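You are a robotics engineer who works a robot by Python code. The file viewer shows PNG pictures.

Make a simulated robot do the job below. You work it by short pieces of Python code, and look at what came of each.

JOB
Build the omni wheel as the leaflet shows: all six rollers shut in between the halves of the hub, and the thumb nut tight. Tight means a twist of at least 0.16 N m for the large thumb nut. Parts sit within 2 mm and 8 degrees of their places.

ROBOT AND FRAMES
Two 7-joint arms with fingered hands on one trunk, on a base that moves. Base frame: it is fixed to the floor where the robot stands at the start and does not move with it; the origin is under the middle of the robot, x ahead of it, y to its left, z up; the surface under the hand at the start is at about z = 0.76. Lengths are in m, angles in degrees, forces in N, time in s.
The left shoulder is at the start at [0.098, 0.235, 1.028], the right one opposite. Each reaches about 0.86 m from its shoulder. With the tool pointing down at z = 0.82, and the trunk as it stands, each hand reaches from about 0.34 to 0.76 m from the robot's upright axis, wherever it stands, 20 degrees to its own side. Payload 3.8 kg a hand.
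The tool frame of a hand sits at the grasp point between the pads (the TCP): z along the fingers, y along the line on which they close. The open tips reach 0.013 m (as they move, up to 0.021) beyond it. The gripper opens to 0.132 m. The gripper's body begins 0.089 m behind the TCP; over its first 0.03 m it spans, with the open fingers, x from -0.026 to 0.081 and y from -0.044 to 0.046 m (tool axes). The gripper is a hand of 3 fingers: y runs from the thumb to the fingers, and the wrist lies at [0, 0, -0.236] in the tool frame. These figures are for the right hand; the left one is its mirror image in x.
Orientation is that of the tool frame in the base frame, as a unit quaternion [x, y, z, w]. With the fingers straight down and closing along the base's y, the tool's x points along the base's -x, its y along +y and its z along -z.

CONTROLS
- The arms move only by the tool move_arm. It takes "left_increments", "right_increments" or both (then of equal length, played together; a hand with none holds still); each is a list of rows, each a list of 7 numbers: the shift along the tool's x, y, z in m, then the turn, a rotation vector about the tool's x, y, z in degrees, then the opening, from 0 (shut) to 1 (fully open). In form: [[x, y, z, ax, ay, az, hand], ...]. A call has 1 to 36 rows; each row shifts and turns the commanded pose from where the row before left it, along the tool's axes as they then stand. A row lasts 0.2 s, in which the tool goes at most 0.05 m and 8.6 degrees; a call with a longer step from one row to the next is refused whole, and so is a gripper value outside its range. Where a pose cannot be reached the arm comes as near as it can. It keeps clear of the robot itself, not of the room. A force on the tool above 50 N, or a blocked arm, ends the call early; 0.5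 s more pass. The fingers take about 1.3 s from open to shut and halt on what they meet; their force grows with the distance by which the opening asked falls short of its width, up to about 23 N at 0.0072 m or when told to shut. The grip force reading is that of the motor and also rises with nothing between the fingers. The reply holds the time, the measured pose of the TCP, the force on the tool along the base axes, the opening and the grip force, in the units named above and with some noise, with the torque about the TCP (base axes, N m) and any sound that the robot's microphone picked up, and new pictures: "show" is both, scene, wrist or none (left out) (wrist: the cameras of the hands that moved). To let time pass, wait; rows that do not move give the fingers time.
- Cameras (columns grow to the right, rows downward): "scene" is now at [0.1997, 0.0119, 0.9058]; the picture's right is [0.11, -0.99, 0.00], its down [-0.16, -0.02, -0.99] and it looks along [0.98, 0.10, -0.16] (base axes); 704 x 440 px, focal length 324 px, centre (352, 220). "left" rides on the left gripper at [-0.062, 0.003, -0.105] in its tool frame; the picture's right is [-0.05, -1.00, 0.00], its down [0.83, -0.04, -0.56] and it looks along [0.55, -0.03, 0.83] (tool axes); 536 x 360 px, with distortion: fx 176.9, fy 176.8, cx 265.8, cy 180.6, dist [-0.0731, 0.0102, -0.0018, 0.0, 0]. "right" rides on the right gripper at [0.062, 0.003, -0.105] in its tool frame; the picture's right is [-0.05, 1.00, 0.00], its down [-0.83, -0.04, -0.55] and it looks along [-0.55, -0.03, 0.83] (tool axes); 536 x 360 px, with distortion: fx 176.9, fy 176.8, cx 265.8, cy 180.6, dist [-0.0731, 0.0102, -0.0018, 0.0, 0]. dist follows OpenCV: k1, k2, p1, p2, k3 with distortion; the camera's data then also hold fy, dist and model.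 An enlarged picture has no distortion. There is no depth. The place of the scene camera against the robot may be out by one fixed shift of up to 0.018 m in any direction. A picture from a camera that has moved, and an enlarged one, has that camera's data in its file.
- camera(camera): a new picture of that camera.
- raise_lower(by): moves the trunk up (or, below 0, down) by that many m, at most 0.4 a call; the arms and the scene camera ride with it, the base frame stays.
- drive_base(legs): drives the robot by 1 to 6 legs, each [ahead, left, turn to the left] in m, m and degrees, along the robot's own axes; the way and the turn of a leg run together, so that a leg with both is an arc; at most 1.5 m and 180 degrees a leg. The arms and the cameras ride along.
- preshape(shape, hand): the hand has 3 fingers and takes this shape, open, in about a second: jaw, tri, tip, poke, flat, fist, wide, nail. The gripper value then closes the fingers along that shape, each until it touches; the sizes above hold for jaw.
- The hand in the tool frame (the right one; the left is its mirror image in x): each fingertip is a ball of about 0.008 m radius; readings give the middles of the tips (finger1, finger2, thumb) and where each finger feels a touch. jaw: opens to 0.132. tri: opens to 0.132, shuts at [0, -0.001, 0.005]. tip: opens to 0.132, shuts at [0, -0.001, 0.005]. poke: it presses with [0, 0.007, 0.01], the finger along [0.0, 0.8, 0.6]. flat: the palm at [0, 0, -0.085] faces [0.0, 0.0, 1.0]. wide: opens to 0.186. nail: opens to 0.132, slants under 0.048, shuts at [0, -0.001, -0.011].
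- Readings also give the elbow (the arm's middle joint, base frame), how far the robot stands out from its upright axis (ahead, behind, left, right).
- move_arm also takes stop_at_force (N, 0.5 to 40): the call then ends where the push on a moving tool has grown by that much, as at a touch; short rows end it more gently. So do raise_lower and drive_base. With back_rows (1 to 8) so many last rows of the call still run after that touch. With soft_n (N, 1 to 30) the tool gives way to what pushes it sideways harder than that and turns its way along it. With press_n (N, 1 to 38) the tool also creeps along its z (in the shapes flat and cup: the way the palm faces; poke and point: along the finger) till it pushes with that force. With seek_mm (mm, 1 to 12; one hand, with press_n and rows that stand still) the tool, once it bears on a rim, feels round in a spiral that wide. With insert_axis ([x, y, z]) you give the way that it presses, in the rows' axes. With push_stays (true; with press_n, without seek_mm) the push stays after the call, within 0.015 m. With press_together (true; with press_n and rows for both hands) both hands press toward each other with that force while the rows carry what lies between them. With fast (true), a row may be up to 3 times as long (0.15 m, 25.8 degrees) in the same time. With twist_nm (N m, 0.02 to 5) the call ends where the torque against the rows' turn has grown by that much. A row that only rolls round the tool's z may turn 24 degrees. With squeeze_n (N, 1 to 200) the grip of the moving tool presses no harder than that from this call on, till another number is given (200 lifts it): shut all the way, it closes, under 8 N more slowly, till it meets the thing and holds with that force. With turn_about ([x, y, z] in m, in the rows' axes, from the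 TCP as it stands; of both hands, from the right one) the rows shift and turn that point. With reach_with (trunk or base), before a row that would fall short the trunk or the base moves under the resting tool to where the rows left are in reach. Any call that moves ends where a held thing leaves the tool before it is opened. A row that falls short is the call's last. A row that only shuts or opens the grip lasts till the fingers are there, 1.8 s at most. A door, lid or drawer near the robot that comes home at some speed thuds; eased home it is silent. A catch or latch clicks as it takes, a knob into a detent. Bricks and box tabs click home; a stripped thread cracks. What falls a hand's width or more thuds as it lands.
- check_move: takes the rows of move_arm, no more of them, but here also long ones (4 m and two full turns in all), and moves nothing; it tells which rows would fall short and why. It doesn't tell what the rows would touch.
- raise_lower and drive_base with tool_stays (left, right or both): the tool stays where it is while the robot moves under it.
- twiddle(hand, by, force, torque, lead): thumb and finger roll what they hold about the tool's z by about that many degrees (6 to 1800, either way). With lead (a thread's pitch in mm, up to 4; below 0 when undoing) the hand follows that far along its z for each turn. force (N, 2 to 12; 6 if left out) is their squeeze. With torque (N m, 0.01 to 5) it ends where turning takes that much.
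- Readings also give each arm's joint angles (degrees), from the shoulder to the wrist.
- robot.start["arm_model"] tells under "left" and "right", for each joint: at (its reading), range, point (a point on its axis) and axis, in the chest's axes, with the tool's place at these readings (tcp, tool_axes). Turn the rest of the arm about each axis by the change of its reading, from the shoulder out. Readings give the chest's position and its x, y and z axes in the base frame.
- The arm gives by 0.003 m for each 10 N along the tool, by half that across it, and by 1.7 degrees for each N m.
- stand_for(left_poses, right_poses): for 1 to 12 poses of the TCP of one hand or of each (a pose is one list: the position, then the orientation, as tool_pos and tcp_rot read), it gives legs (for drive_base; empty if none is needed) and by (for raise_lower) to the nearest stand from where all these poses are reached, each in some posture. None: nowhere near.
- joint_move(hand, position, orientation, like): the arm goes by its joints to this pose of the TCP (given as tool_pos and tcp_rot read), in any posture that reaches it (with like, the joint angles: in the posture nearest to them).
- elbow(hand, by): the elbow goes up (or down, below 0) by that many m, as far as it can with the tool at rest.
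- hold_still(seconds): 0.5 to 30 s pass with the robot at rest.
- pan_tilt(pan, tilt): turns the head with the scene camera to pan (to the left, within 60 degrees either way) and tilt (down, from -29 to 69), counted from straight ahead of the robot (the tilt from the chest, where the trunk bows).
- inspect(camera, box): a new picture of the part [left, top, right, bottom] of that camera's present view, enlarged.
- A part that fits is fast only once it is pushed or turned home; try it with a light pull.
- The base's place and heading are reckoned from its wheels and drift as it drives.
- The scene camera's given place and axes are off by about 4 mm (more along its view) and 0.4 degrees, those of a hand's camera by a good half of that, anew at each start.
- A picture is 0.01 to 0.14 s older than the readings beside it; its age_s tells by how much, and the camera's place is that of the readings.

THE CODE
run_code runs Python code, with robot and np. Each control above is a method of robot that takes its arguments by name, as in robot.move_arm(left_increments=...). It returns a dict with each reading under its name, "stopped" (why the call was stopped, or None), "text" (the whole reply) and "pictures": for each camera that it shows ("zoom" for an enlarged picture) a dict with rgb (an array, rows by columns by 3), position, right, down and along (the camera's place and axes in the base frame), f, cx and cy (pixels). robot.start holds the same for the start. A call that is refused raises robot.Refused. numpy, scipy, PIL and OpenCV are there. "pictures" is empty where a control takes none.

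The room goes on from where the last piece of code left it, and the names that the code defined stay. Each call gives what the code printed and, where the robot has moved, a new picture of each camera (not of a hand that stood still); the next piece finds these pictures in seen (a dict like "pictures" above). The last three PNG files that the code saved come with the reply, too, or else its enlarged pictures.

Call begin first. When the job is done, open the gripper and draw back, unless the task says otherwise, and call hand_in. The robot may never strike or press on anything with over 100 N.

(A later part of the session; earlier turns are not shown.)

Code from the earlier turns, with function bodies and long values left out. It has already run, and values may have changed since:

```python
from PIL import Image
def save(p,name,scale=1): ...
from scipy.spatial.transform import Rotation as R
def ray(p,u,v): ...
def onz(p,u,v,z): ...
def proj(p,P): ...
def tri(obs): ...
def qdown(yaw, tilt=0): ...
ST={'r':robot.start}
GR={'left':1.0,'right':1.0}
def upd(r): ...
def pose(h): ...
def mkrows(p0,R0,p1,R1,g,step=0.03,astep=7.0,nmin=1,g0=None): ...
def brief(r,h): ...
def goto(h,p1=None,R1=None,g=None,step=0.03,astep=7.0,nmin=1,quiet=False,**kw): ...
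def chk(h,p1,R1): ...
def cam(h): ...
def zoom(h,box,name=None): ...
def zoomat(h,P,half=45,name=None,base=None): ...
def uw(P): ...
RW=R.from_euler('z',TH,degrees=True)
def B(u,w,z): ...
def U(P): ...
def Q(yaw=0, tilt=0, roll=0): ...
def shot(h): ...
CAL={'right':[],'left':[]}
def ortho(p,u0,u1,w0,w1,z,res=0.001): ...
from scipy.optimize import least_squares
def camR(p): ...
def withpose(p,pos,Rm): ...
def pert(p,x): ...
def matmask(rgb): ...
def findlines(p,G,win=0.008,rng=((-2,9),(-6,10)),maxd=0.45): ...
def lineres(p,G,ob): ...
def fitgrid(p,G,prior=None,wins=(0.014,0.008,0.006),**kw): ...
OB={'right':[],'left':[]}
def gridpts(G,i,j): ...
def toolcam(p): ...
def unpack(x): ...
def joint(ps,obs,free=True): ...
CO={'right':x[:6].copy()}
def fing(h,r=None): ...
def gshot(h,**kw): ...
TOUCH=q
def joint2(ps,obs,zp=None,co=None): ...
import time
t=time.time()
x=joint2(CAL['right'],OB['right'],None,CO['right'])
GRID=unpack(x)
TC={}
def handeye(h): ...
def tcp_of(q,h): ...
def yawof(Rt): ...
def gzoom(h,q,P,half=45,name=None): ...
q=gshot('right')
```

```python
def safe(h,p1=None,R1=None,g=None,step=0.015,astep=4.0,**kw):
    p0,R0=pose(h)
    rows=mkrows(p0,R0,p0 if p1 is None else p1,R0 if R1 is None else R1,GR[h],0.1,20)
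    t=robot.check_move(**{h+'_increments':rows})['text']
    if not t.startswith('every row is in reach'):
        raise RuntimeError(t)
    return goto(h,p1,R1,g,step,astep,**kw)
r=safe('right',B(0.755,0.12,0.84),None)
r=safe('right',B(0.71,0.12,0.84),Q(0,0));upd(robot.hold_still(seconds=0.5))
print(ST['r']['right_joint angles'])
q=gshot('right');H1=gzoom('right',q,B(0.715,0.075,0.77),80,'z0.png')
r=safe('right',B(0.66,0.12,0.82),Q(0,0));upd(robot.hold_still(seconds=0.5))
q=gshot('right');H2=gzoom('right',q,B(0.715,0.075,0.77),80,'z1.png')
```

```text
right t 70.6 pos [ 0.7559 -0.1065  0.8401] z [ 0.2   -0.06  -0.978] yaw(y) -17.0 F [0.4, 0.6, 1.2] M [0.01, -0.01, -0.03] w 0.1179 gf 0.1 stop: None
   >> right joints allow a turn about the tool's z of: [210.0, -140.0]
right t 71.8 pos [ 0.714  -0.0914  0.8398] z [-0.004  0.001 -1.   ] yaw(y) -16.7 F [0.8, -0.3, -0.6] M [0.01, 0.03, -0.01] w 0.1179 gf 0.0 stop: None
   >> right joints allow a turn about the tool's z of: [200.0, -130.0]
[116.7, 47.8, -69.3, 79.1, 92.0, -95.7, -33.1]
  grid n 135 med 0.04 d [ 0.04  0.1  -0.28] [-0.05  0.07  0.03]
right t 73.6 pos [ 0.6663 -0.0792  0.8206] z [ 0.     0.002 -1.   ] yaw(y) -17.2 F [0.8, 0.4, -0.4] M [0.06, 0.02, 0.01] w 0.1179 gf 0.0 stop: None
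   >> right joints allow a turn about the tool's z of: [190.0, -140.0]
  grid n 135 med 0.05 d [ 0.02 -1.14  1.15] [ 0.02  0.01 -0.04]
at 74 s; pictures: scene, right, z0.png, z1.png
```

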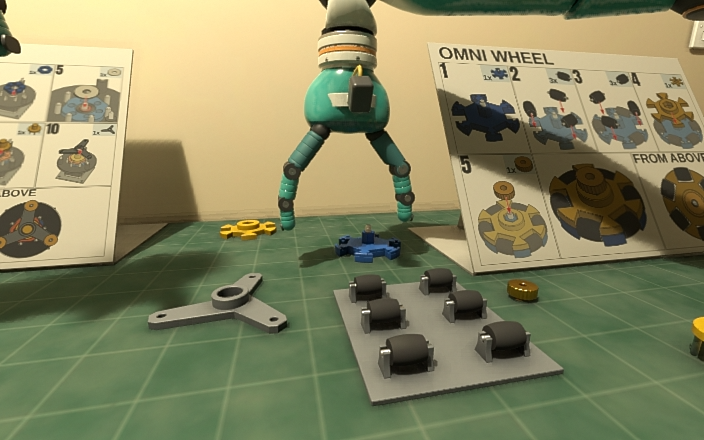

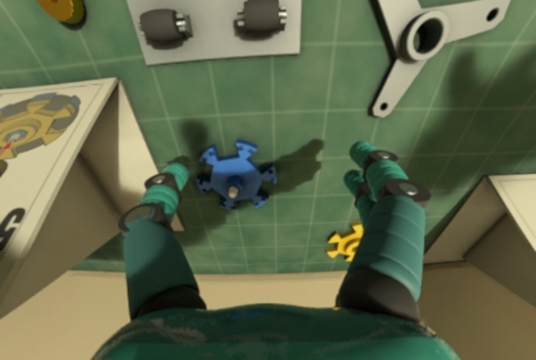

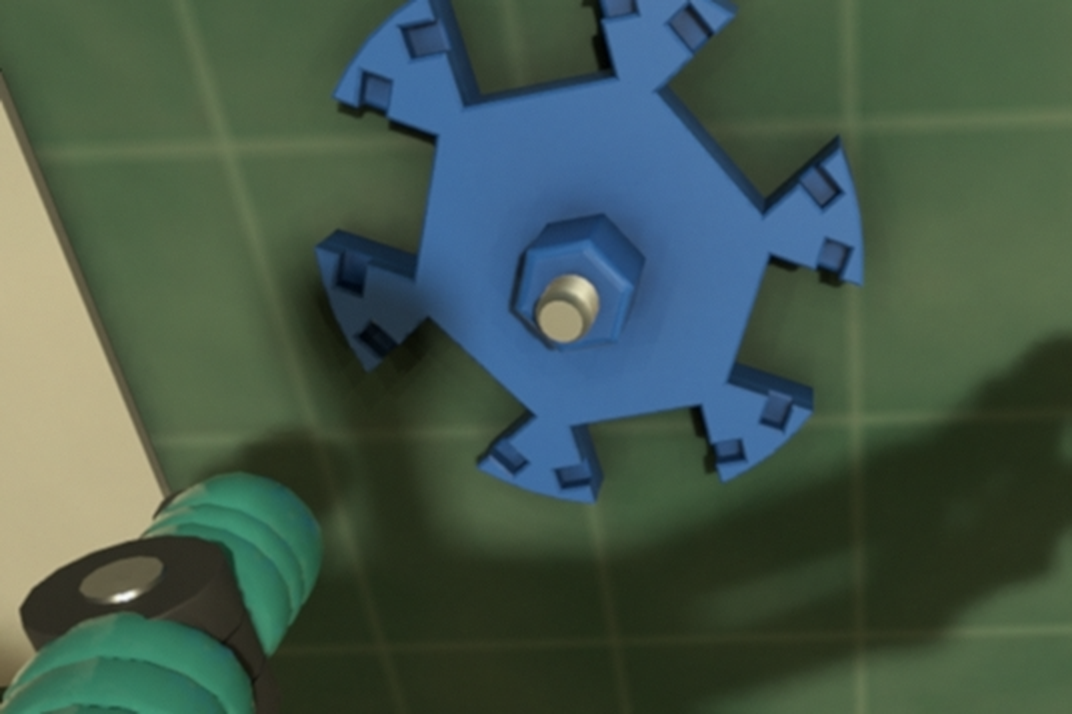

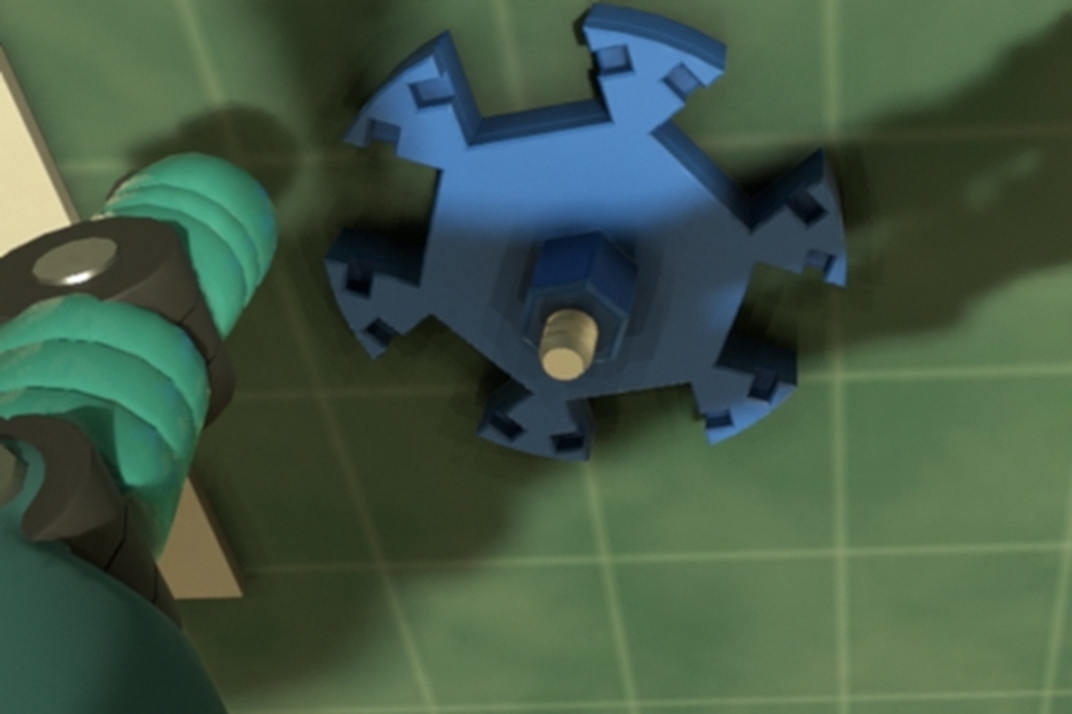

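```python
a=[(467,106),(617,77),(657,91),(763,215),(767,259),(728,381),(701,404),(570,426),(535,414),(429,316),(416,281),(437,135),(334,96),(316,247),(369,372),(477,465),(595,502),(723,482),(812,405),(862,284),(840,146),(560,321)]
b=[(469,147),(612,121),(653,133),(751,232),(752,263),(717,363),(691,382),(567,399),(530,390),(432,314),(419,287),(441,169),(344,141),(326,260),(375,359),(477,435),(588,461),(712,444),(796,382),(845,286),(827,172),(565,360)]
XS=[]
for (u,v),(u2,v2) in zip(a,b):
    X,e=tri([(H1,u/2,v/2),(H2,u2/2,v2/2)]);XS.append(U(X));print(U(X)*1000,e[0])
XS=np.array(XS);c=XS[:12].mean(0);print(c)
print(np.linalg.norm(XS[:,:2]-c[:2],axis=1)*1000)
zt=XS[:21,2].mean()
im=np.hstack([ortho(h,c[0]-.05,c[0]+.05,c[1]-.05,c[1]+.05,zt,0.000125) for h in (H1,H2)])
Image.fromarray(im).save('z0.png')
```

```text
[673.2668  69.9209 771.4583] [-0.5 -0. ]
[670.5062  92.4661 770.4638] [-0.2  0. ]
[672.5383  98.4112 771.1974] [ 0.6 -0. ]
[690.8231 112.5051 772.0062] [ 0. -0.]
[698.373  112.3005 769.7206] [-0.6  0. ]
[718.2973 104.5565 771.1427] [ 0.1 -0. ]
[722.1786  99.5854 771.3847] [ 0. -0.]
[725.6607  76.4354 770.5465] [ 0.4 -0. ]
[723.1383  70.4453 770.5688] [-0.6  0. ]
[704.6322  56.8819 771.6327] [-0.1  0. ]
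[698.6788  56.2299 772.0171] [-0.4  0. ]
[677.1829  64.4351 770.8929] [-0.3 -0. ]
[670.9593  50.9607 771.9244] [-0.4 -0. ]
[692.6997  41.8295 771.6891] [-0.  0.]
[713.8018  44.5746 771.6396] [ 0.1 -0. ]
[731.1986  59.4647 773.0742] [ 0.1 -0. ]
[740.5559  78.3424 771.0929] [-0.2  0. ]
[737.494  101.9518 771.1096] [ 0.2 -0. ]
[723.2452 118.4171 771.2979] [-0.2  0. ]
[702.3774 127.5224 771.9254] [ 0. -0.]
[681.733  124.9851 769.5975] [ 0.8 -0.1]
[698.4809  84.0786 793.8242] [ 0.8 -0. ]
[0.6979 0.0845 0.7711]
[28.6657 28.5626 28.9542 28.8812 27.7895 28.5678 28.5422 28.8743 28.8602
 28.4314 28.2943 28.8794 43.0557 43.0054 42.9744 41.6371 43.0609 43.2274
 42.3056 43.2363 43.5951  0.6949]
at 74 s; pictures: z0.png
```

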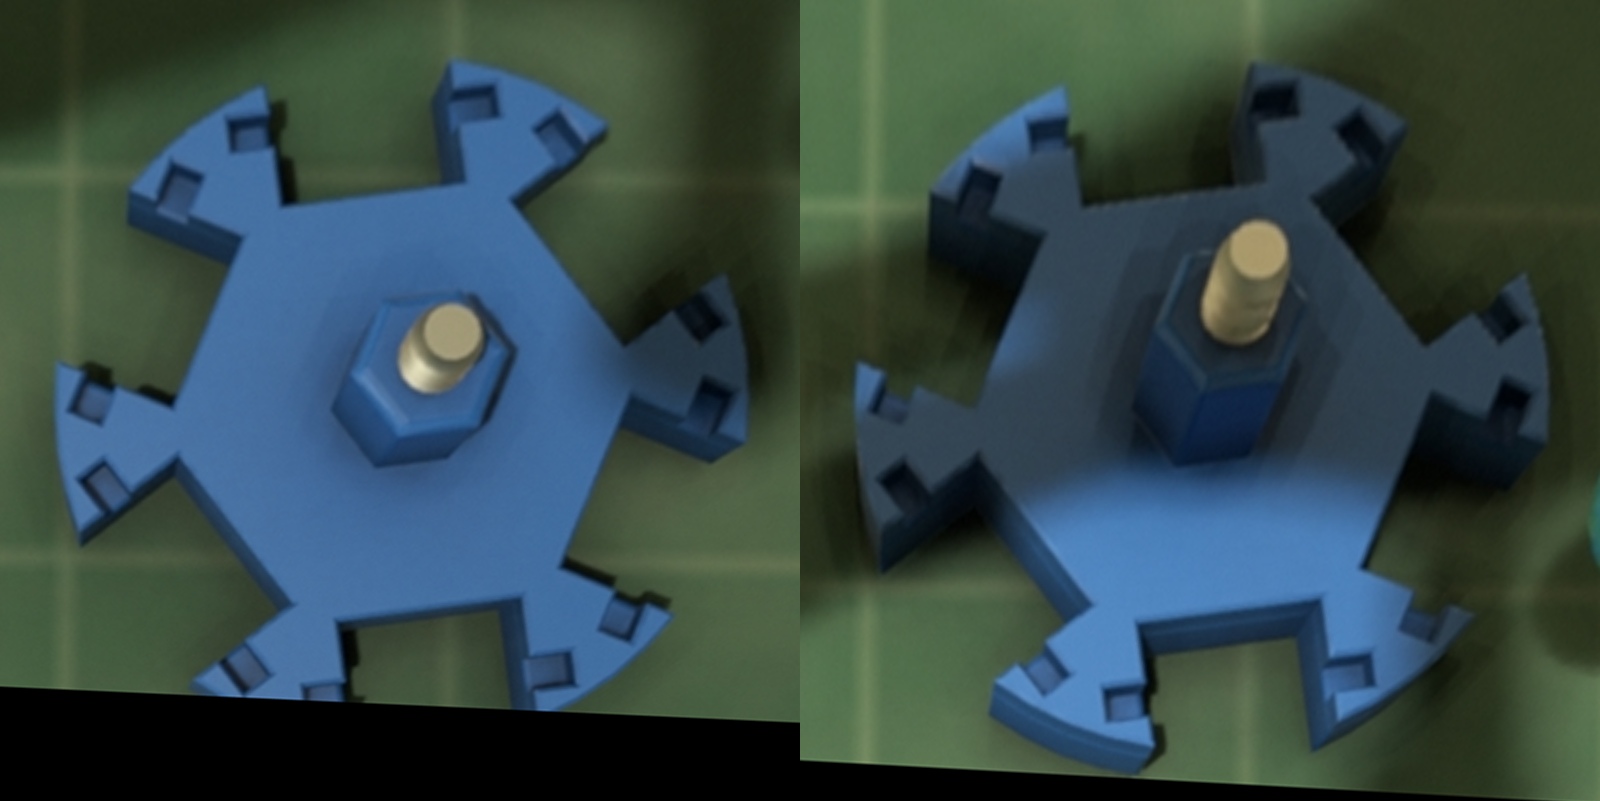

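```python
qq,_,_,_=fitgrid(pert(TOUCH['raw'],CO['right']),GRID,prior=(0.002,0.01),wins=(0.006,));print('touch tcp',U(tcp_of(qq,'right')[0]))
def rel(h,dP,dR=None,Rt=None,g=None,step=0.01,astep=3.0,hold=2,**kw):
    # shift by dP (base axes) and turn by dR (base axes) from the commanded pose
    if Rt is None: Rt=pose(h)[1]
    if g is None:g=GR[h]
    GR[h]=g
    rows=mkrows(np.zeros(3),Rt,np.array(dP,float),Rt if dR is None else dR*Rt,g,step,astep)
    rows+= [[0,0,0,0,0,0,g]]*hold
    for i in range(0,len(rows),36):
        r=upd(robot.move_arm(**{h+'_increments':rows[i:i+36]},**kw))
        if r['stopped'] or 'out of reach' in r['text']: brief(r,h);break
    return r
def gshot(h,verbose=False,**kw):
    p=shot(h); q0=pert(p,CO[h]); q,xx,ob,res=fitgrid(q0,GRID,prior=(0.002,0.01),wins=(0.007,0.006),**kw)
    q['raw']=p;q['x']=xx;q['ob']=ob
    d=U(q['position']-q0['position'])*1000
    if verbose or len(ob)<50 or np.median(np.abs(res))>0.15 or np.abs(d).max()>2.5: print('  grid n',len(ob),'med',np.round(np.median(np.abs(res)),2),'d',np.round(d,2),np.round(np.degrees(xx[3:]),2))
    return q
def servo(h,P,Rg,tol=0.00025,atol=0.25,n=5,maxd=0.006):
    for i in range(n+1):
        q=gshot(h);p,Rt=tcp_of(q,h);e=np.array(P)-p;dR=Rg*Rt.inv();ea=np.degrees(dR.as_rotvec())
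        print('  servo err',np.round(U(e)*1000,2),np.round(U(ea),2),'read',np.round(U(pose(h)[0]-p)*1000,1))
        if (np.abs(e).max()<tol and np.abs(ea).max()<atol) or i==n: return q
        if np.linalg.norm(e)>maxd: raise RuntimeError('far off')
        rel(h,e,dR,Rt,step=0.003,hold=3)
r=upd(robot.preshape(shape='jaw',hand='right'));GR['right']=1.0
r=safe('right',B(0.66,0.12,0.84),None,g=0.13);rel('right',[0,0,0],hold=5);fing('right')
zoomat('scene',pose('right')[0]+[0,0,0.015],60,'z0.png')
r=safe('right',B(0.698,0.083,0.825),Q(-22),g=0.27);rel('right',[0,0,0],hold=3)
q=servo('right',B(0.698,0.083,0.825),Q(-22),tol=0.0001,atol=0.1,n=5)
```

```text
touch tcp [0.689  0.1452 0.7747]
right t 75.8 pos [ 0.6667 -0.0777  0.8407] z [ 0.002 -0.    -1.   ] yaw(y) -17.2 F [-0.7, -1.0, -0.1] M [0.02, -0.01, 0.0] w 0.095 gf 0.1 stop: None
   >> right joints allow a turn about the tool's z of: [190.0, -140.0]
jaw 0.0168 [[0.0125, 0.015, 0.005], [-0.012, 0.0153, 0.0036], [-0.0003, -0.0165, 0.0041]]
right t 79.2 pos [ 0.6902 -0.1237  0.8228] z [-0.004  0.006 -1.   ] yaw(y) -38.9 F [-0.5, 0.2, -0.4] M [-0.01, 0.0, -0.02] w 0.0353 gf 0.0 stop: None
   >> right joints allow a turn about the tool's z of: [180.0, -160.0]
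  servo err [ 0.43 -0.03  1.03] [-0.15 -0.13 -0.22] read [-1.4  0.7 -0.9]
  servo err [-0.77 -0.32 -0.9 ] [-0.12  0.19  0.12] read [ 1.5  0.4 -1.3]
  servo err [0.54 0.59 0.49] [-0.09  0.18  0.16] read [-0.2  0.1 -0.6]
  servo err [ 0.61 -0.03  0.56] [ 0.31 -0.46  0.16] read [ 0.3 -0.6  1.5]
  servo err [-0.61 -0.28 -0.5 ] [-0.09  0.16 -0.37] read [ 0.5 -0.   1.1]
  servo err [ 0.38 -0.35  0.53] [-0.07  0.16  0.17] read [ 0.2  0.6 -0.4]
at 85 s; pictures: scene, right, z0.png
```

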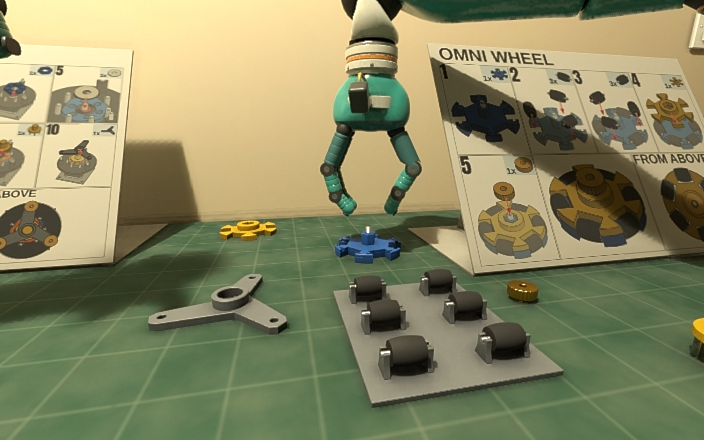

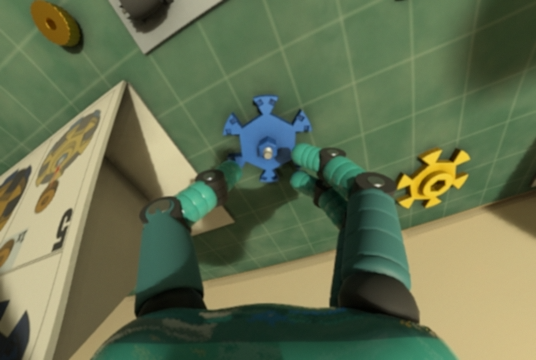

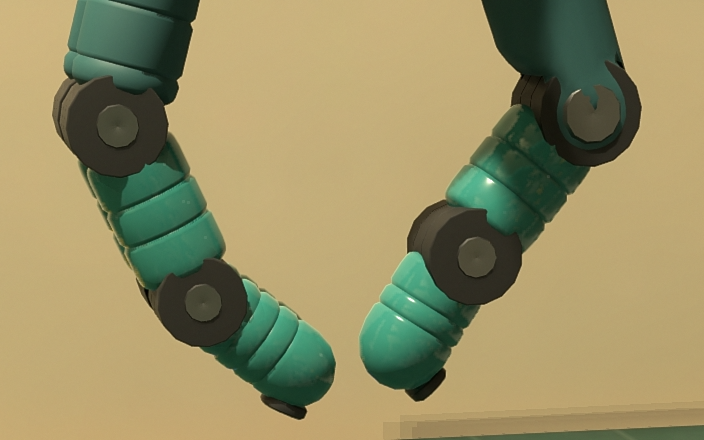

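```python
def tru(h):
    q=gshot(h);p,Rt=tcp_of(q,h);return U(p)*1000,U(np.degrees((Rt*Q(-22).inv()).as_rotvec()))
def test(name,rows,n=4,**kw):
    print(name)
    for i in range(n):
        rr=rows if not callable(rows) else rows(i)
        r=upd(robot.move_arm(right_increments=rr,**kw)); a,b=tru('right');print('  ',np.round(a,2),np.round(b,2),r['time_s'])
g=GR['right'];Z=[0,0,0,0,0,0,g]
test('zero',[Z]*3)
test('tiny',[[0,0,0.00005,0,0,0,g]]+[Z]*3)
test('1mm z',[[0,0,0.001,0,0,0,g]]+[Z]*3,5)
test('-1mm z nohold',[[0,0,-0.001,0,0,0,g]],5)
```

```text
zero
   [697.61  83.35 824.48] [ 0.07 -0.16 -0.16] 85.2
   [697.61  83.38 824.48] [ 0.07 -0.16 -0.15] 85.9
   [697.61  83.41 824.48] [ 0.07 -0.16 -0.15] 86.6
   [697.61  83.38 824.47] [ 0.07 -0.15 -0.15] 87.3
tiny
   [697.6   83.39 824.48] [ 0.07 -0.16 -0.15] 88.2
   [697.61  83.37 824.47] [ 0.07 -0.16 -0.15] 89.1
   [697.62  83.38 824.48] [ 0.07 -0.15 -0.15] 90.0
   [697.61  83.38 824.48] [ 0.07 -0.16 -0.15] 90.9
1mm z
   [697.63  83.35 823.46] [ 0.07 -0.16 -0.15] 91.8
   [697.61  83.42 822.42] [ 0.07 -0.15 -0.15] 92.7
   [697.59  83.44 821.36] [ 0.07 -0.15 -0.15] 93.6
   [697.56  83.47 820.33] [ 0.07 -0.16 -0.15] 94.5
   [697.57  83.47 819.31] [ 0.08 -0.14 -0.15] 95.4
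-1mm z nohold
   [697.52  83.47 819.41] [ 0.07 -0.14 -0.15] 95.8
   [697.47  83.69 821.57] [ 0.07 -0.16 -0.15] 96.4
   [697.48  83.59 822.32] [ 0.06 -0.15 -0.15] 96.9
   [697.5   83.6  823.37] [ 0.06 -0.15 -0.15] 97.4
   [697.49  83.62 824.42] [ 0.05 -0.15 -0.15] 98.0
at 98 s; pictures: scene
```

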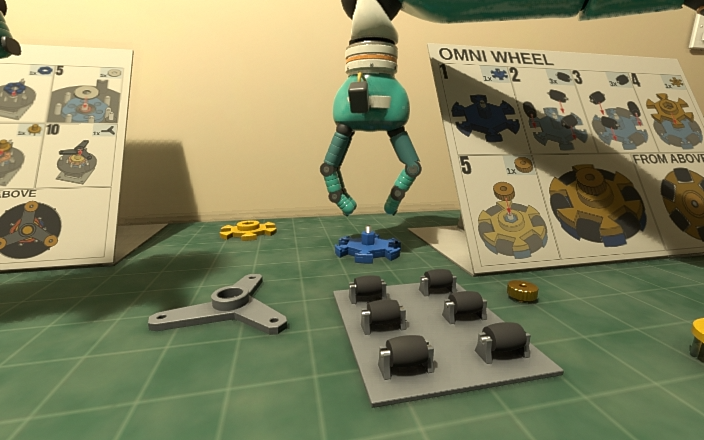

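```python
test('0.5mm x',lambda i:[[0.0005*(-1)**i,0,0,0,0,0,g]]+[Z]*2,4)
test('0.3mm y',lambda i:[[0,0.0003*(-1)**i,0,0,0,0,g]]+[Z]*2,4)
test('2mm z',lambda i:[[0,0,-0.002*(-1)**i,0,0,0,g]]+[Z]*2,4)
test('5x1mm z',lambda i:[[0,0,-0.001*(-1)**i,0,0,0,g]]*5+[Z]*2,4)
test('10mm z',lambda i:[[0,0,-0.010*(-1)**i,0,0,0,g]]+[Z]*2,4)
test('rot .3',lambda i:[[0,0,0,0,0,0.3*(-1)**i,g]]+[Z]*2,4)
```

```text
0.5mm x
   [697.6   83.62 825.12] [ 0.07 -0.16 -0.16] 98.7
   [697.58  83.62 825.07] [ 0.08 -0.15 -0.16] 99.4
   [697.58  83.64 825.08] [ 0.08 -0.15 -0.15] 100.1
   [697.58  83.65 825.07] [ 0.07 -0.16 -0.15] 100.8
0.3mm y
   [697.58  83.64 825.08] [ 0.07 -0.15 -0.15] 101.5
   [697.57  83.64 825.09] [ 0.08 -0.15 -0.15] 102.2
   [697.57  83.63 825.07] [ 0.07 -0.15 -0.15] 102.9
   [697.57  83.65 825.09] [ 0.07 -0.16 -0.15] 103.6
2mm z
   [697.46  83.68 826.16] [ 0.06 -0.14 -0.15] 104.3
   [697.6   83.55 824.54] [ 0.07 -0.17 -0.17] 105.0
   [697.31  83.74 826.44] [ 0.07 -0.13 -0.14] 105.7
   [697.61  83.58 825.25] [ 0.06 -0.17 -0.16] 106.4
5x1mm z
   [697.9   83.29 829.19] [ 0.06 -0.14 -0.14] 107.9
   [697.74  83.64 824.51] [ 0.08 -0.18 -0.17] 109.4
   [698.01  83.39 829.51] [ 0.07 -0.13 -0.14] 110.9
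   [697.33  83.59 824.65] [ 0.07 -0.16 -0.15] 112.4
10mm z
   [696.96  83.48 834.52] [ 0.11 -0.12 -0.15] 113.1
   [698.02  83.08 824.8 ] [ 0.04 -0.16 -0.15] 113.8
   [697.58  83.44 834.3 ] [ 0.13 -0.16 -0.14] 114.5
   [697.92  82.77 824.7 ] [ 0.03 -0.14 -0.17] 115.2
rot .3
   [697.82  83.05 824.89] [ 0.07 -0.14 -0.15] 115.9
   [697.84  83.02 824.94] [ 0.07 -0.15 -0.15] 116.6
   [697.83  82.99 824.9 ] [ 0.07 -0.15 -0.15] 117.3
   [697.82  83.02 824.92] [ 0.07 -0.15 -0.15] 118.0
at 118 s; pictures: scene
```

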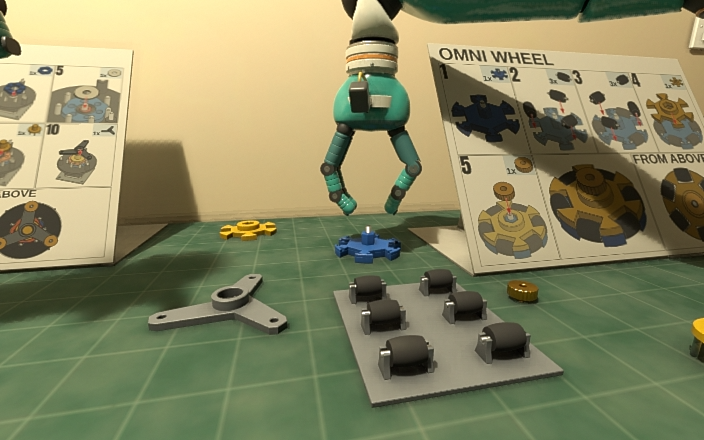

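```python
def descend(h,P,Rg,dz=0.001,gain=0.85,verbose=True,nmax=40,fine=6,**kw):
    # come down on P in ~1 mm rows, steering by the mat grid
    P=np.array(P,float)
    for i in range(nmax):
        q=gshot(h);p,Rt=tcp_of(q,h);e=P-p;rv=(Rg*Rt.inv()).as_rotvec()
        if verbose: print('  d',np.round(U(e)*1000,2),np.round(U(np.degrees(rv)),2))
        if e[2]>-0.0005: return q
        if np.linalg.norm(e[:2])>0.005: raise RuntimeError('far off')
        left=-e[2]
        n=max(1,int(round(left/dz)))
        k=1 if n<=fine else min(n-fine,8)
        stepz=dz if n>1 else max(left,dz)
        if n<=3: stepz=max(dz,left/n)
        d=np.array([e[0]*gain,e[1]*gain,-stepz*k])
        g=GR[h]
        rows=[[*map(float,Rt.inv().apply(d/k)),*map(float,np.degrees(Rt.inv().apply(rv*gain/k))),g]]*k+[[0,0,0,0,0,0,g]]*2
        r=upd(robot.move_arm(**{h+'_increments':rows},**kw))
        F=np.array(r[h+'_ft_force'])
        if r['stopped'] or 'out of reach' in r['text'] or h+'_touch' in r['text'] and not HOLD[h]:
            brief(r,h);return gshot(h)
    return q
HOLD={'left':False,'right':False}
Rg=Q(-22)
P=B(0.6979,0.0845,0.7875)-Rg.apply([0,0.001,0])
q=descend('right',P+[0,0,0.018],Rg)
gzoom('right',q,P,60,'z0.png');fing('right')
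```

```text
d [ -0.3    0.54 -19.41] [-0.07  0.15  0.15]
  d [  0.29  -0.13 -11.06] [-0.08  0.15  0.16]
  d [ 0.36 -0.13 -5.76] [-0.17 -0.31 -0.41]
  d [-0.58  0.19 -4.91] [0.39 0.18 0.19]
  d [ 0.49  0.27 -4.14] [0.29 0.14 0.15]
  d [ 0.61  0.04 -3.28] [-0.35 -0.25  0.14]
  d [-0.51  0.33 -2.24] [-0.25  0.24 -0.36]
  d [-0.65 -0.29 -1.2 ] [0.28 0.11 0.2 ]
  d [ 0.09 -0.77  0.22] [ 0.16 -0.36 -0.39]
jaw 0.0353 [[0.0119, 0.0264, 0.0051], [-0.0119, 0.026, 0.0064], [0.0005, -0.0276, 0.0041]]
at 126 s; pictures: scene, right, z0.png
```

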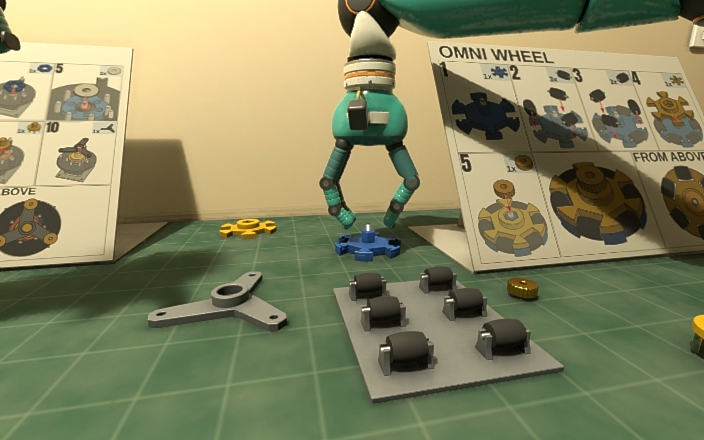

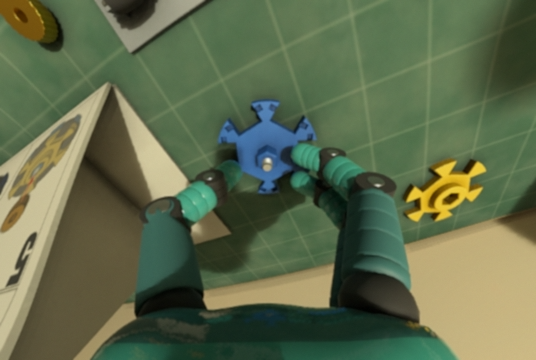

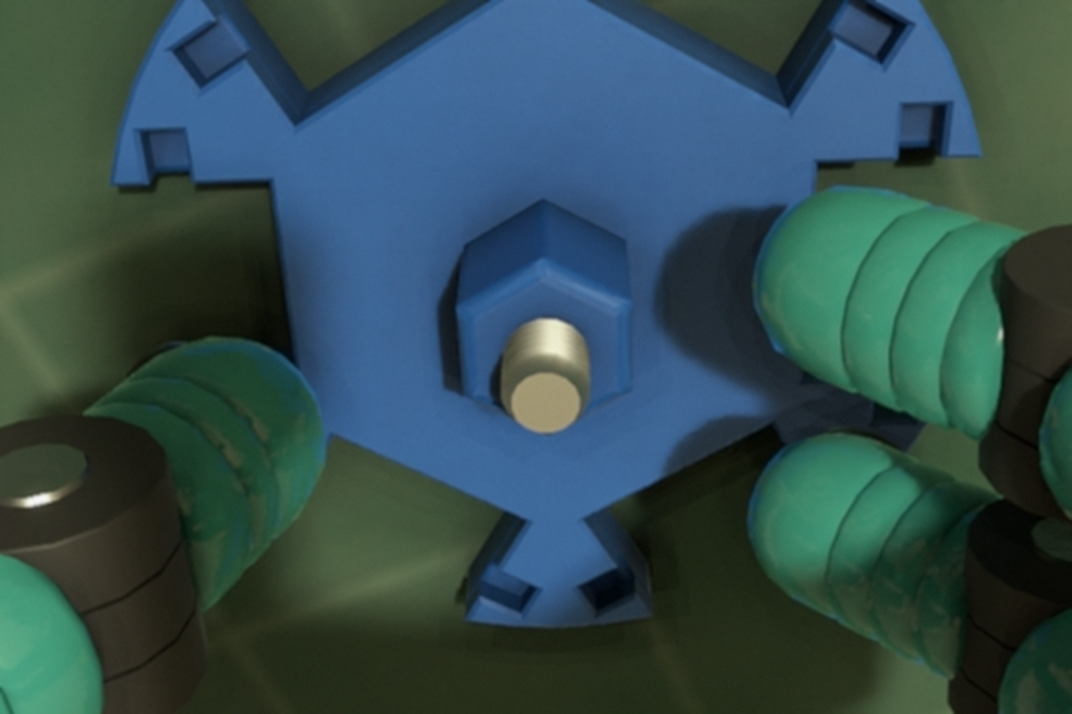

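```python
def descend(h,P,dz=0.001,gain=0.8,verbose=True,nmax=40,fine=6,Rg=None,**kw):
    # come down on P in ~1 mm rows, steering by the mat grid; no turns
    P=np.array(P,float)
    for i in range(nmax):
        q=gshot(h);p,Rt=tcp_of(q,h);e=P-p
        if verbose: print('  d',np.round(U(e)*1000,2),'' if Rg is None else np.round(U(np.degrees((Rg*Rt.inv()).as_rotvec())),2))
        if e[2]>-0.0005: return q
        if np.linalg.norm(e[:2])>0.005: raise RuntimeError('far off')
        left=-e[2]
        n=max(1,int(round(left/dz)))
        k=1 if n<=fine else min(n-fine,8)
        stepz=dz
        d=np.array([e[0]*gain,e[1]*gain,-stepz*k])
        g=GR[h]
        rows=[[*map(float,Rt.inv().apply(d/k)),0,0,0,g]]*k+[[0,0,0,0,0,0,g]]*2
        r=upd(robot.move_arm(**{h+'_increments':rows},**kw))
        if r['stopped'] or 'out of reach' in r['text'] or (h+'_touch' in r['text'] and not HOLD[h]):
            brief(r,h);return gshot(h)
    return q
q=descend('right',P,Rg=Rg,fine=10)
r=rel('right',[0,0,0],g=0.0,hold=3,squeeze_n=8);brief(r,'right');fing('right')
q=gshot('right');gzoom('right',q,P,60,'z0.png')
zoomat('scene',P,58,'z1.png');
```

```text
d [  0.09  -0.78 -17.79] [ 0.17 -0.36 -0.38]
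  d [ 0.43  0.34 -9.88] [ 0.15 -0.34 -0.35]
  d [ 0.41  0.42 -8.76] [ 0.15 -0.35 -0.34]
  d [ 0.23 -0.71 -7.68] [ 0.16 -0.36 -0.34]
  d [-0.58  0.71 -6.66] [ 0.15 -0.35 -0.32]
  d [ 0.49  0.4  -5.56] [ 0.15 -0.36 -0.34]
  d [ 0.25 -0.57 -4.52] [ 0.15 -0.36 -0.33]
  d [-0.68 -0.33 -3.43] [ 0.15 -0.36 -0.34]
  d [ 0.55  0.59 -2.33] [ 0.15 -0.34 -0.31]
  d [ 0.32 -0.56 -1.34] [ 0.16 -0.35 -0.34]
  d [-0.43  0.71 -1.31] [ 0.15 -0.34 -0.34]
  d [ 0.33 -0.37  0.19] [ 0.16 -0.34 -0.32]
right t 137.0 pos [ 0.6924 -0.124   0.7883] z [-0.009 -0.001 -1.   ] yaw(y) -38.6 F [-0.1, -0.4, -0.4] M [0.04, -0.03, -0.02] w 0.007 gf 5.8 stop: None
   >> left_mean force: [-0.08, 0.05, 0.07]
   >> right_mean force: [-0.02, -0.06, 0.01]
   >> right_touch: [[0.006, 0.0061, 0.0049], [-0.006, 0.0068, 0.0052], [-0.0003, -0.0067, 0.0035]]
   >> right joints allow a turn about the tool's z of: [180.0, -160.0]
jaw 0.007 [[0.0118, 0.0099, 0.0054], [-0.0117, 0.0103, 0.0054], [-0.0007, -0.0125, 0.0042]]
at 137 s; pictures: scene, right, z0.png, z1.png
```

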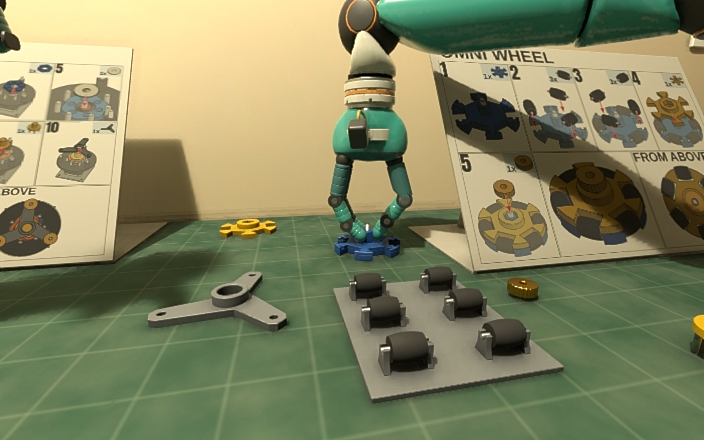

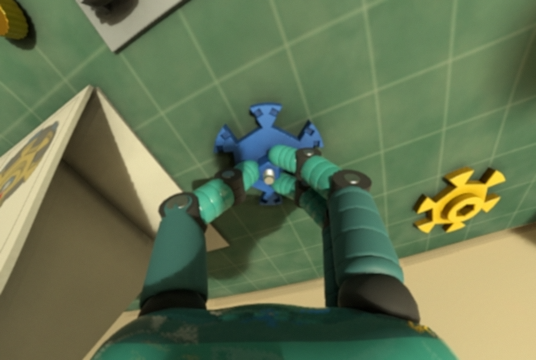

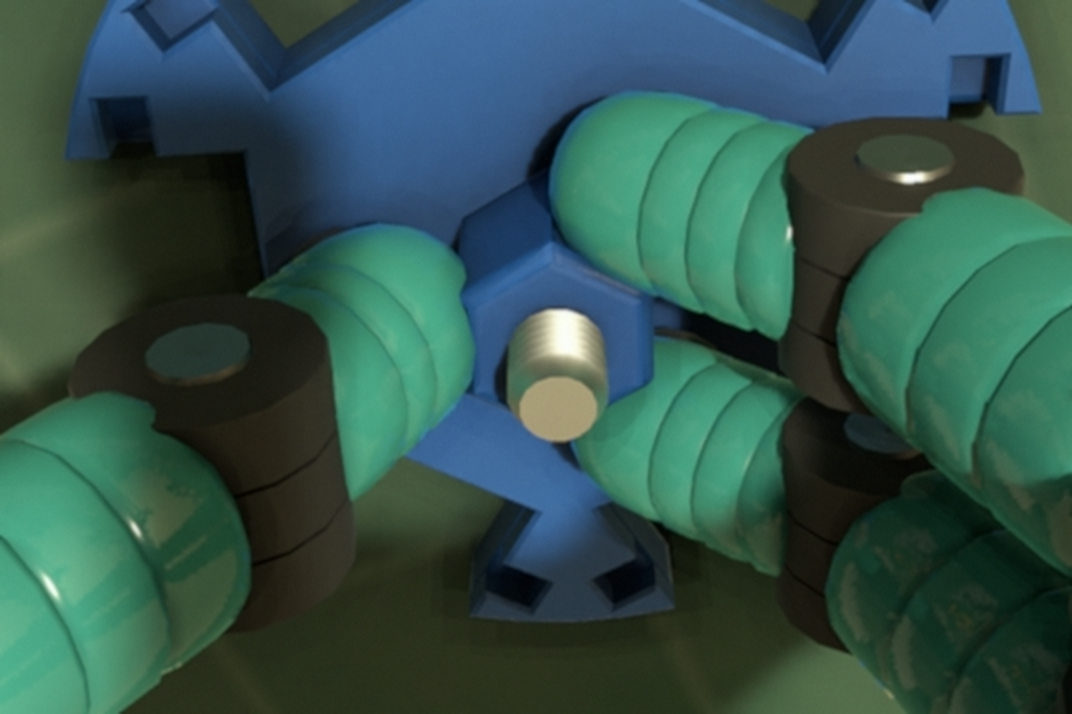

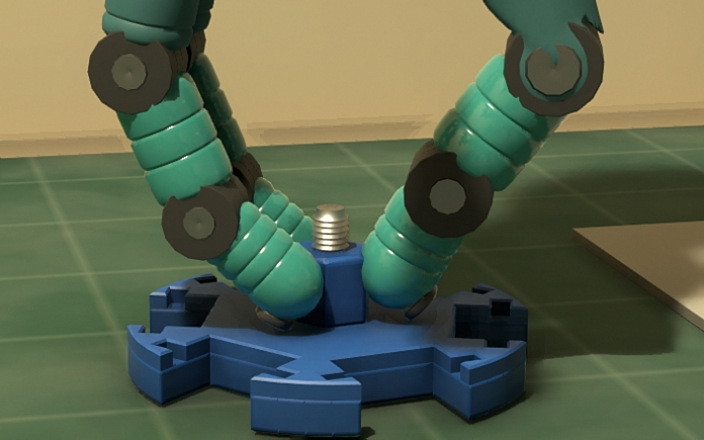

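```python
HOLD['right']=True
r=rel('right',[0,0,0.008],step=0.003);brief(r,'right')
r=rel('right',B(0.685-0.6979,0.15-0.0845,0),R.from_euler('z',22,degrees=True),step=0.008,astep=3);brief(r,'right')
zoomat('scene',B(0.685,0.15,0.78),58,'z1.png')
r=rel('right',[0,0,-0.011],step=0.001,stop_at_force=2.0,hold=0);brief(r,'right')
q=gshot('right');print(U(tcp_of(q,'right')[0]))
r=rel('right',[0,0,0],g=0.25,hold=3);HOLD['right']=False
r=rel('right',[0,0,0.04],step=0.008);brief(r,'right')
```

```text
right t 138.1 pos [ 0.692  -0.1235  0.7954] z [-0.006  0.    -1.   ] yaw(y) -38.6 F [0.3, 0.4, -1.1] M [0.01, -0.04, -0.01] w 0.0074 gf 5.5 stop: None
   >> left_mean force: [-0.2, -0.19, -0.37]
   >> right_mean force: [0.08, -0.19, -0.31]
   >> right_touch: [[0.0059, 0.0061, 0.005], [-0.0057, 0.0074, 0.0049], [-0.0009, -0.0068, 0.0045]]
   >> right joints allow a turn about the tool's z of: [180.0, -160.0]
right t 140.4 pos [ 0.6989 -0.0581  0.795 ] z [-0.002  0.002 -1.   ] yaw(y) -17.0 F [-0.8, -0.8, -1.1] M [-0.03, 0.02, -0.02] w 0.0074 gf 5.0 stop: None
   >> left_mean force: [0.41, -0.65, 0.2]
   >> right_mean force: [-0.2, -0.13, -0.56]
   >> right_touch: [[0.0066, 0.0063, 0.0046], [-0.0067, 0.0068, 0.0061], [0.0001, -0.0065, 0.0038]]
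   >> right joints allow a turn about the tool's z of: [200.0, -140.0]
right t 143.3 pos [ 0.6984 -0.0567  0.7868] z [-0.002  0.002 -1.   ] yaw(y) -17.0 F [0.1, -1.1, 0.6] M [0.0, -0.04, -0.02] w 0.0076 gf 6.5 stop: stopped in row 11 (right hand): the force on the tool changed by as much as was asked; the commanded pose now lies on the row's line, as far along as the tool got
   >> right_touch: [[0.0051, 0.0056, 0.0047], [-0.0055, 0.0074, 0.0059], [0.0002, -0.0063, 0.0035]]
   >> right joints allow a turn about the tool's z of: [200.0, -140.0]
   >> stopped in row 11 (right hand): the force on the tool changed by as much as was asked; the commanded pose now lies on the row's line, as far along as the tool got
right t 143.3 pos [ 0.6984 -0.0567  0.7868] z [-0.002  0.002 -1.   ] yaw(y) -17.0 F [0.1, -1.1, 0.6] M [0.0, -0.04, -0.02] w 0.0076 gf 6.5 stop: stopped in row 11 (right hand): the force on the tool changed by as much as was asked; the commanded pose now lies on the row's line, as far along as the tool got
   >> right_touch: [[0.0051, 0.0056, 0.0047], [-0.0055, 0.0074, 0.0059], [0.0002, -0.0063, 0.0035]]
   >> right joints allow a turn about the tool's z of: [200.0, -140.0]
   >> stopped in row 11 (right hand): the force on the tool changed by as much as was asked; the commanded pose now lies on the row's line, as far along as the tool got
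[0.6851 0.1494 0.7864]
right t 146.7 pos [ 0.6994 -0.0575  0.8257] z [ 0.  0. -1.] yaw(y) -17.0 F [0.1, 0.5, -0.7] M [0.03, 0.02, 0.0] w 0.0333 gf 0.0 stop: None
   >> left_mean force: [-0.14, 0.26, -0.14]
   >> right_mean force: [0.2, 0.14, 0.2]
   >> right joints allow a turn about the tool's z of: [200.0, -140.0]
at 147 s; pictures: scene, right, z1.png
```

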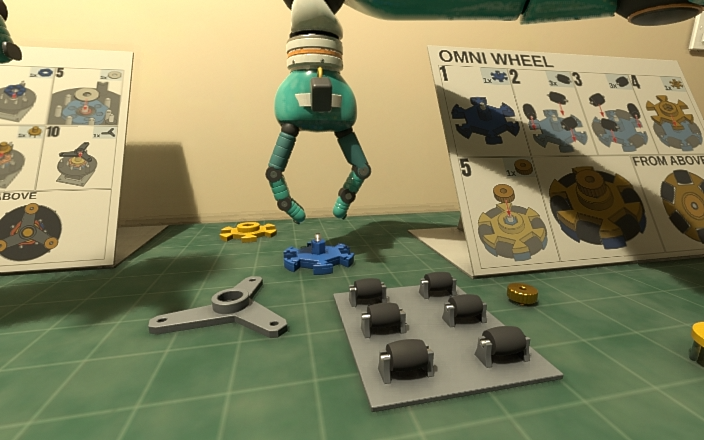

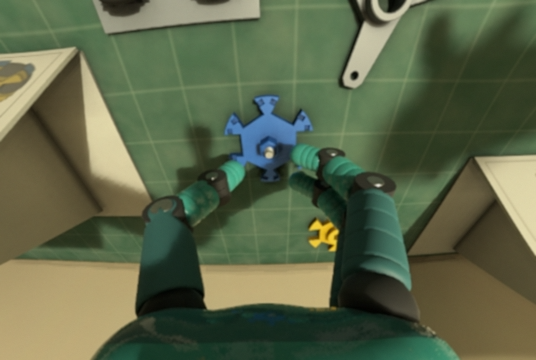

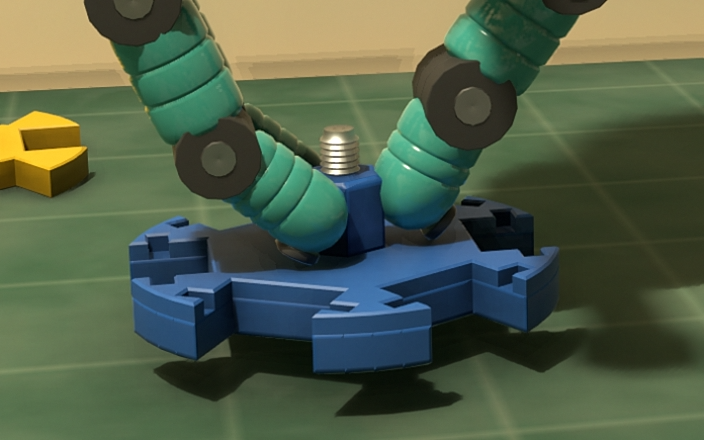

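```python
def tru(h):
    q=gshot(h);p,Rt=tcp_of(q,h);return U(p)*1000,U(np.degrees((Rt*Q(0).inv()).as_rotvec()))
g=GR['right'];Z=[0,0,0,0,0,0,g]
a0,b0=tru('right');c=np.zeros(3)
Rt=pose('right')[1]
def stp(d,hold=2,n=1):
    global c
    d=np.array(d,float);c=c+d
    r=upd(robot.move_arm(right_increments=[[*map(float,Rt.inv().apply(RW.apply(d/1000/n))),0,0,0,g]]*n+[Z]*hold))
    a,b=tru('right');print(np.round(c,2),'act',np.round(a-a0,2),'act-cmd',np.round(a-a0-c,2),np.round(b-b0,2))
for i in range(8): stp([0.25,0,0])
for i in range(6): stp([-0.25,0,0])
for i in range(8): stp([0,0.25,0])
for i in range(6): stp([0,-0.25,0])
```

```text
[0.25 0.   0.  ] act [0.4  0.2  0.34] act-cmd [0.15 0.2  0.34] [-0.01 -0.01  0.03]
[0.5 0.  0. ] act [0.39 0.18 0.27] act-cmd [-0.11  0.18  0.27] [-0.01 -0.    0.03]
[0.75 0.   0.  ] act [0.4  0.15 0.28] act-cmd [-0.35  0.15  0.28] [-0.01 -0.01  0.02]
[1. 0. 0.] act [ 1.47 -0.2   0.25] act-cmd [ 0.47 -0.2   0.25] [-0.01  0.01 -0.01]
[1.25 0.   0.  ] act [ 1.36 -0.01  0.32] act-cmd [ 0.11 -0.01  0.32] [-0.01 -0.    0.03]
[1.5 0.  0. ] act [ 1.36 -0.06  0.29] act-cmd [-0.14 -0.06  0.29] [-0.01 -0.    0.02]
[1.75 0.   0.  ] act [ 1.37 -0.06  0.31] act-cmd [-0.38 -0.06  0.31] [-0.01 -0.01  0.02]
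[2. 0. 0.] act [ 1.38 -0.05  0.31] act-cmd [-0.62 -0.05  0.31] [-0.01 -0.    0.02]
[1.75 0.   0.  ] act [ 1.37 -0.04  0.29] act-cmd [-0.38 -0.04  0.29] [-0.01 -0.    0.02]
[1.5 0.  0. ] act [ 1.36 -0.05  0.3 ] act-cmd [-0.14 -0.05  0.3 ] [-0.01 -0.01  0.03]
[1.25 0.   0.  ] act [ 1.38 -0.04  0.3 ] act-cmd [ 0.13 -0.04  0.3 ] [-0.01  0.    0.02]
[1. 0. 0.] act [ 1.36 -0.07  0.32] act-cmd [ 0.36 -0.07  0.32] [-0.   -0.    0.03]
[0.75 0.   0.  ] act [0.4  0.2  0.37] act-cmd [-0.35  0.2   0.37] [-0.01 -0.03  0.04]
[0.5 0.  0. ] act [0.69 0.22 0.33] act-cmd [0.19 0.22 0.33] [-0.   -0.02  0.02]
[0.5  0.25 0.  ] act [0.67 0.26 0.33] act-cmd [0.17 0.01 0.33] [-0.01 -0.01  0.03]
[0.5 0.5 0. ] act [0.71 0.22 0.33] act-cmd [ 0.21 -0.28  0.33] [-0.01 -0.01  0.02]
[0.5  0.75 0.  ] act [0.71 0.22 0.34] act-cmd [ 0.21 -0.53  0.34] [-0.02 -0.01  0.02]
[0.5 1.  0. ] act [0.69 0.2  0.32] act-cmd [ 0.19 -0.8   0.32] [-0.   -0.02  0.03]
[0.5  1.25 0.  ] act [0.97 1.14 0.37] act-cmd [ 0.47 -0.11  0.37] [-0.02 -0.01  0.01]
[0.5 1.5 0. ] act [0.93 1.23 0.34] act-cmd [ 0.43 -0.27  0.34] [-0.01 -0.    0.03]
[0.5  1.75 0.  ] act [0.93 1.21 0.34] act-cmd [ 0.43 -0.54  0.34] [-0.02 -0.    0.02]
[0.5 2.  0. ] act [0.93 1.19 0.34] act-cmd [ 0.43 -0.81  0.34] [-0.01  0.    0.02]
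[0.5  1.75 0.  ] act [0.94 1.2  0.34] act-cmd [ 0.44 -0.55  0.34] [-0.01 -0.01  0.02]
[0.5 1.5 0. ] act [0.92 1.19 0.34] act-cmd [ 0.42 -0.31  0.34] [-0.01 -0.01  0.02]
[0.5  1.25 0.  ] act [0.92 1.21 0.34] act-cmd [ 0.42 -0.04  0.34] [-0.02 -0.01  0.02]
[0.5 1.  0. ] act [0.92 1.21 0.34] act-cmd [0.42 0.21 0.34] [-0.01 -0.    0.02]
[0.5  0.75 0.  ] act [0.64 0.3  0.37] act-cmd [ 0.14 -0.45  0.37] [-0.01 -0.02  0.04]
[0.5 0.5 0. ] act [0.71 0.2  0.32] act-cmd [ 0.21 -0.3   0.32] [-0.01  0.    0.02]
at 166 s; pictures: scene
```

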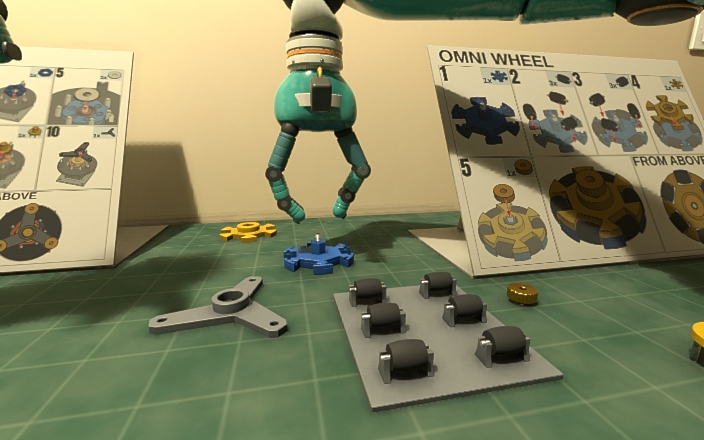

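```python
def settle(h,n=5): return rel(h,[0,0,0],hold=n)
r=safe('right',B(0.685,0.15,0.85),None,g=0.8)
r=safe('right',B(0.57,0.085,0.835),Q(0));settle('right')
q=gshot('right',True);RA=[gzoom('right',q,B(0.522,w,0.778),45) for w in (0.05,0.118)];QA=q
RAn=[gzoom('right',q,B(0.472,w,0.778),45) for w in (0.05,0.118)];RAf=[gzoom('right',q,B(0.572,w,0.778),45) for w in (0.05,0.118)]
r=safe('right',B(0.505,0.085,0.825),Q(0));settle('right');print(r['right_joint angles'])
q=gshot('right',True);RB=[gzoom('right',q,B(0.522,w,0.778),45) for w in (0.05,0.118)];QB=q
RBn=[gzoom('right',q,B(0.472,w,0.778),45) for w in (0.05,0.118)];RBf=[gzoom('right',q,B(0.572,w,0.778),45) for w in (0.05,0.118)]
save(RA[1],'z0.png',2);save(RB[1],'z1.png',2)
```

```text
right t 167.2 pos [ 0.6972 -0.0549  0.8505] z [ 0.  0. -1.] yaw(y) -17.0 F [0.0, -0.2, -0.3] M [-0.03, -0.01, 0.04] w 0.097 gf 0.1 stop: None
   >> right joints allow a turn about the tool's z of: [200.0, -140.0]
right t 169.6 pos [ 0.5711 -0.0862  0.8337] z [ 0.     0.002 -1.   ] yaw(y) -17.0 F [-0.3, 0.5, -0.6] M [0.0, 0.01, 0.02] w 0.1051 gf 0.1 stop: None
   >> right joints allow a turn about the tool's z of: [180.0, -160.0]
  grid n 184 med 0.05 d [ 0.3  -1.16  0.35] [ 0.01 -0.01 -0.02]
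right t 172.4 pos [ 0.5092 -0.0661  0.8257] z [ 0.  0. -1.] yaw(y) -17.0 F [0.2, 0.1, 0.2] M [-0.03, -0.01, 0.01] w 0.1051 gf 0.1 stop: None
   >> right joints allow a turn about the tool's z of: [170.0, -170.0]
[111.3, 67.3, -67.4, 131.4, 96.7, -90.8, -0.3]
  grid n 186 med 0.04 d [ 0.44 -0.98  1.18] [ 0.   -0.    0.03]
at 174 s; pictures: scene, right, z0.png, z1.png
```

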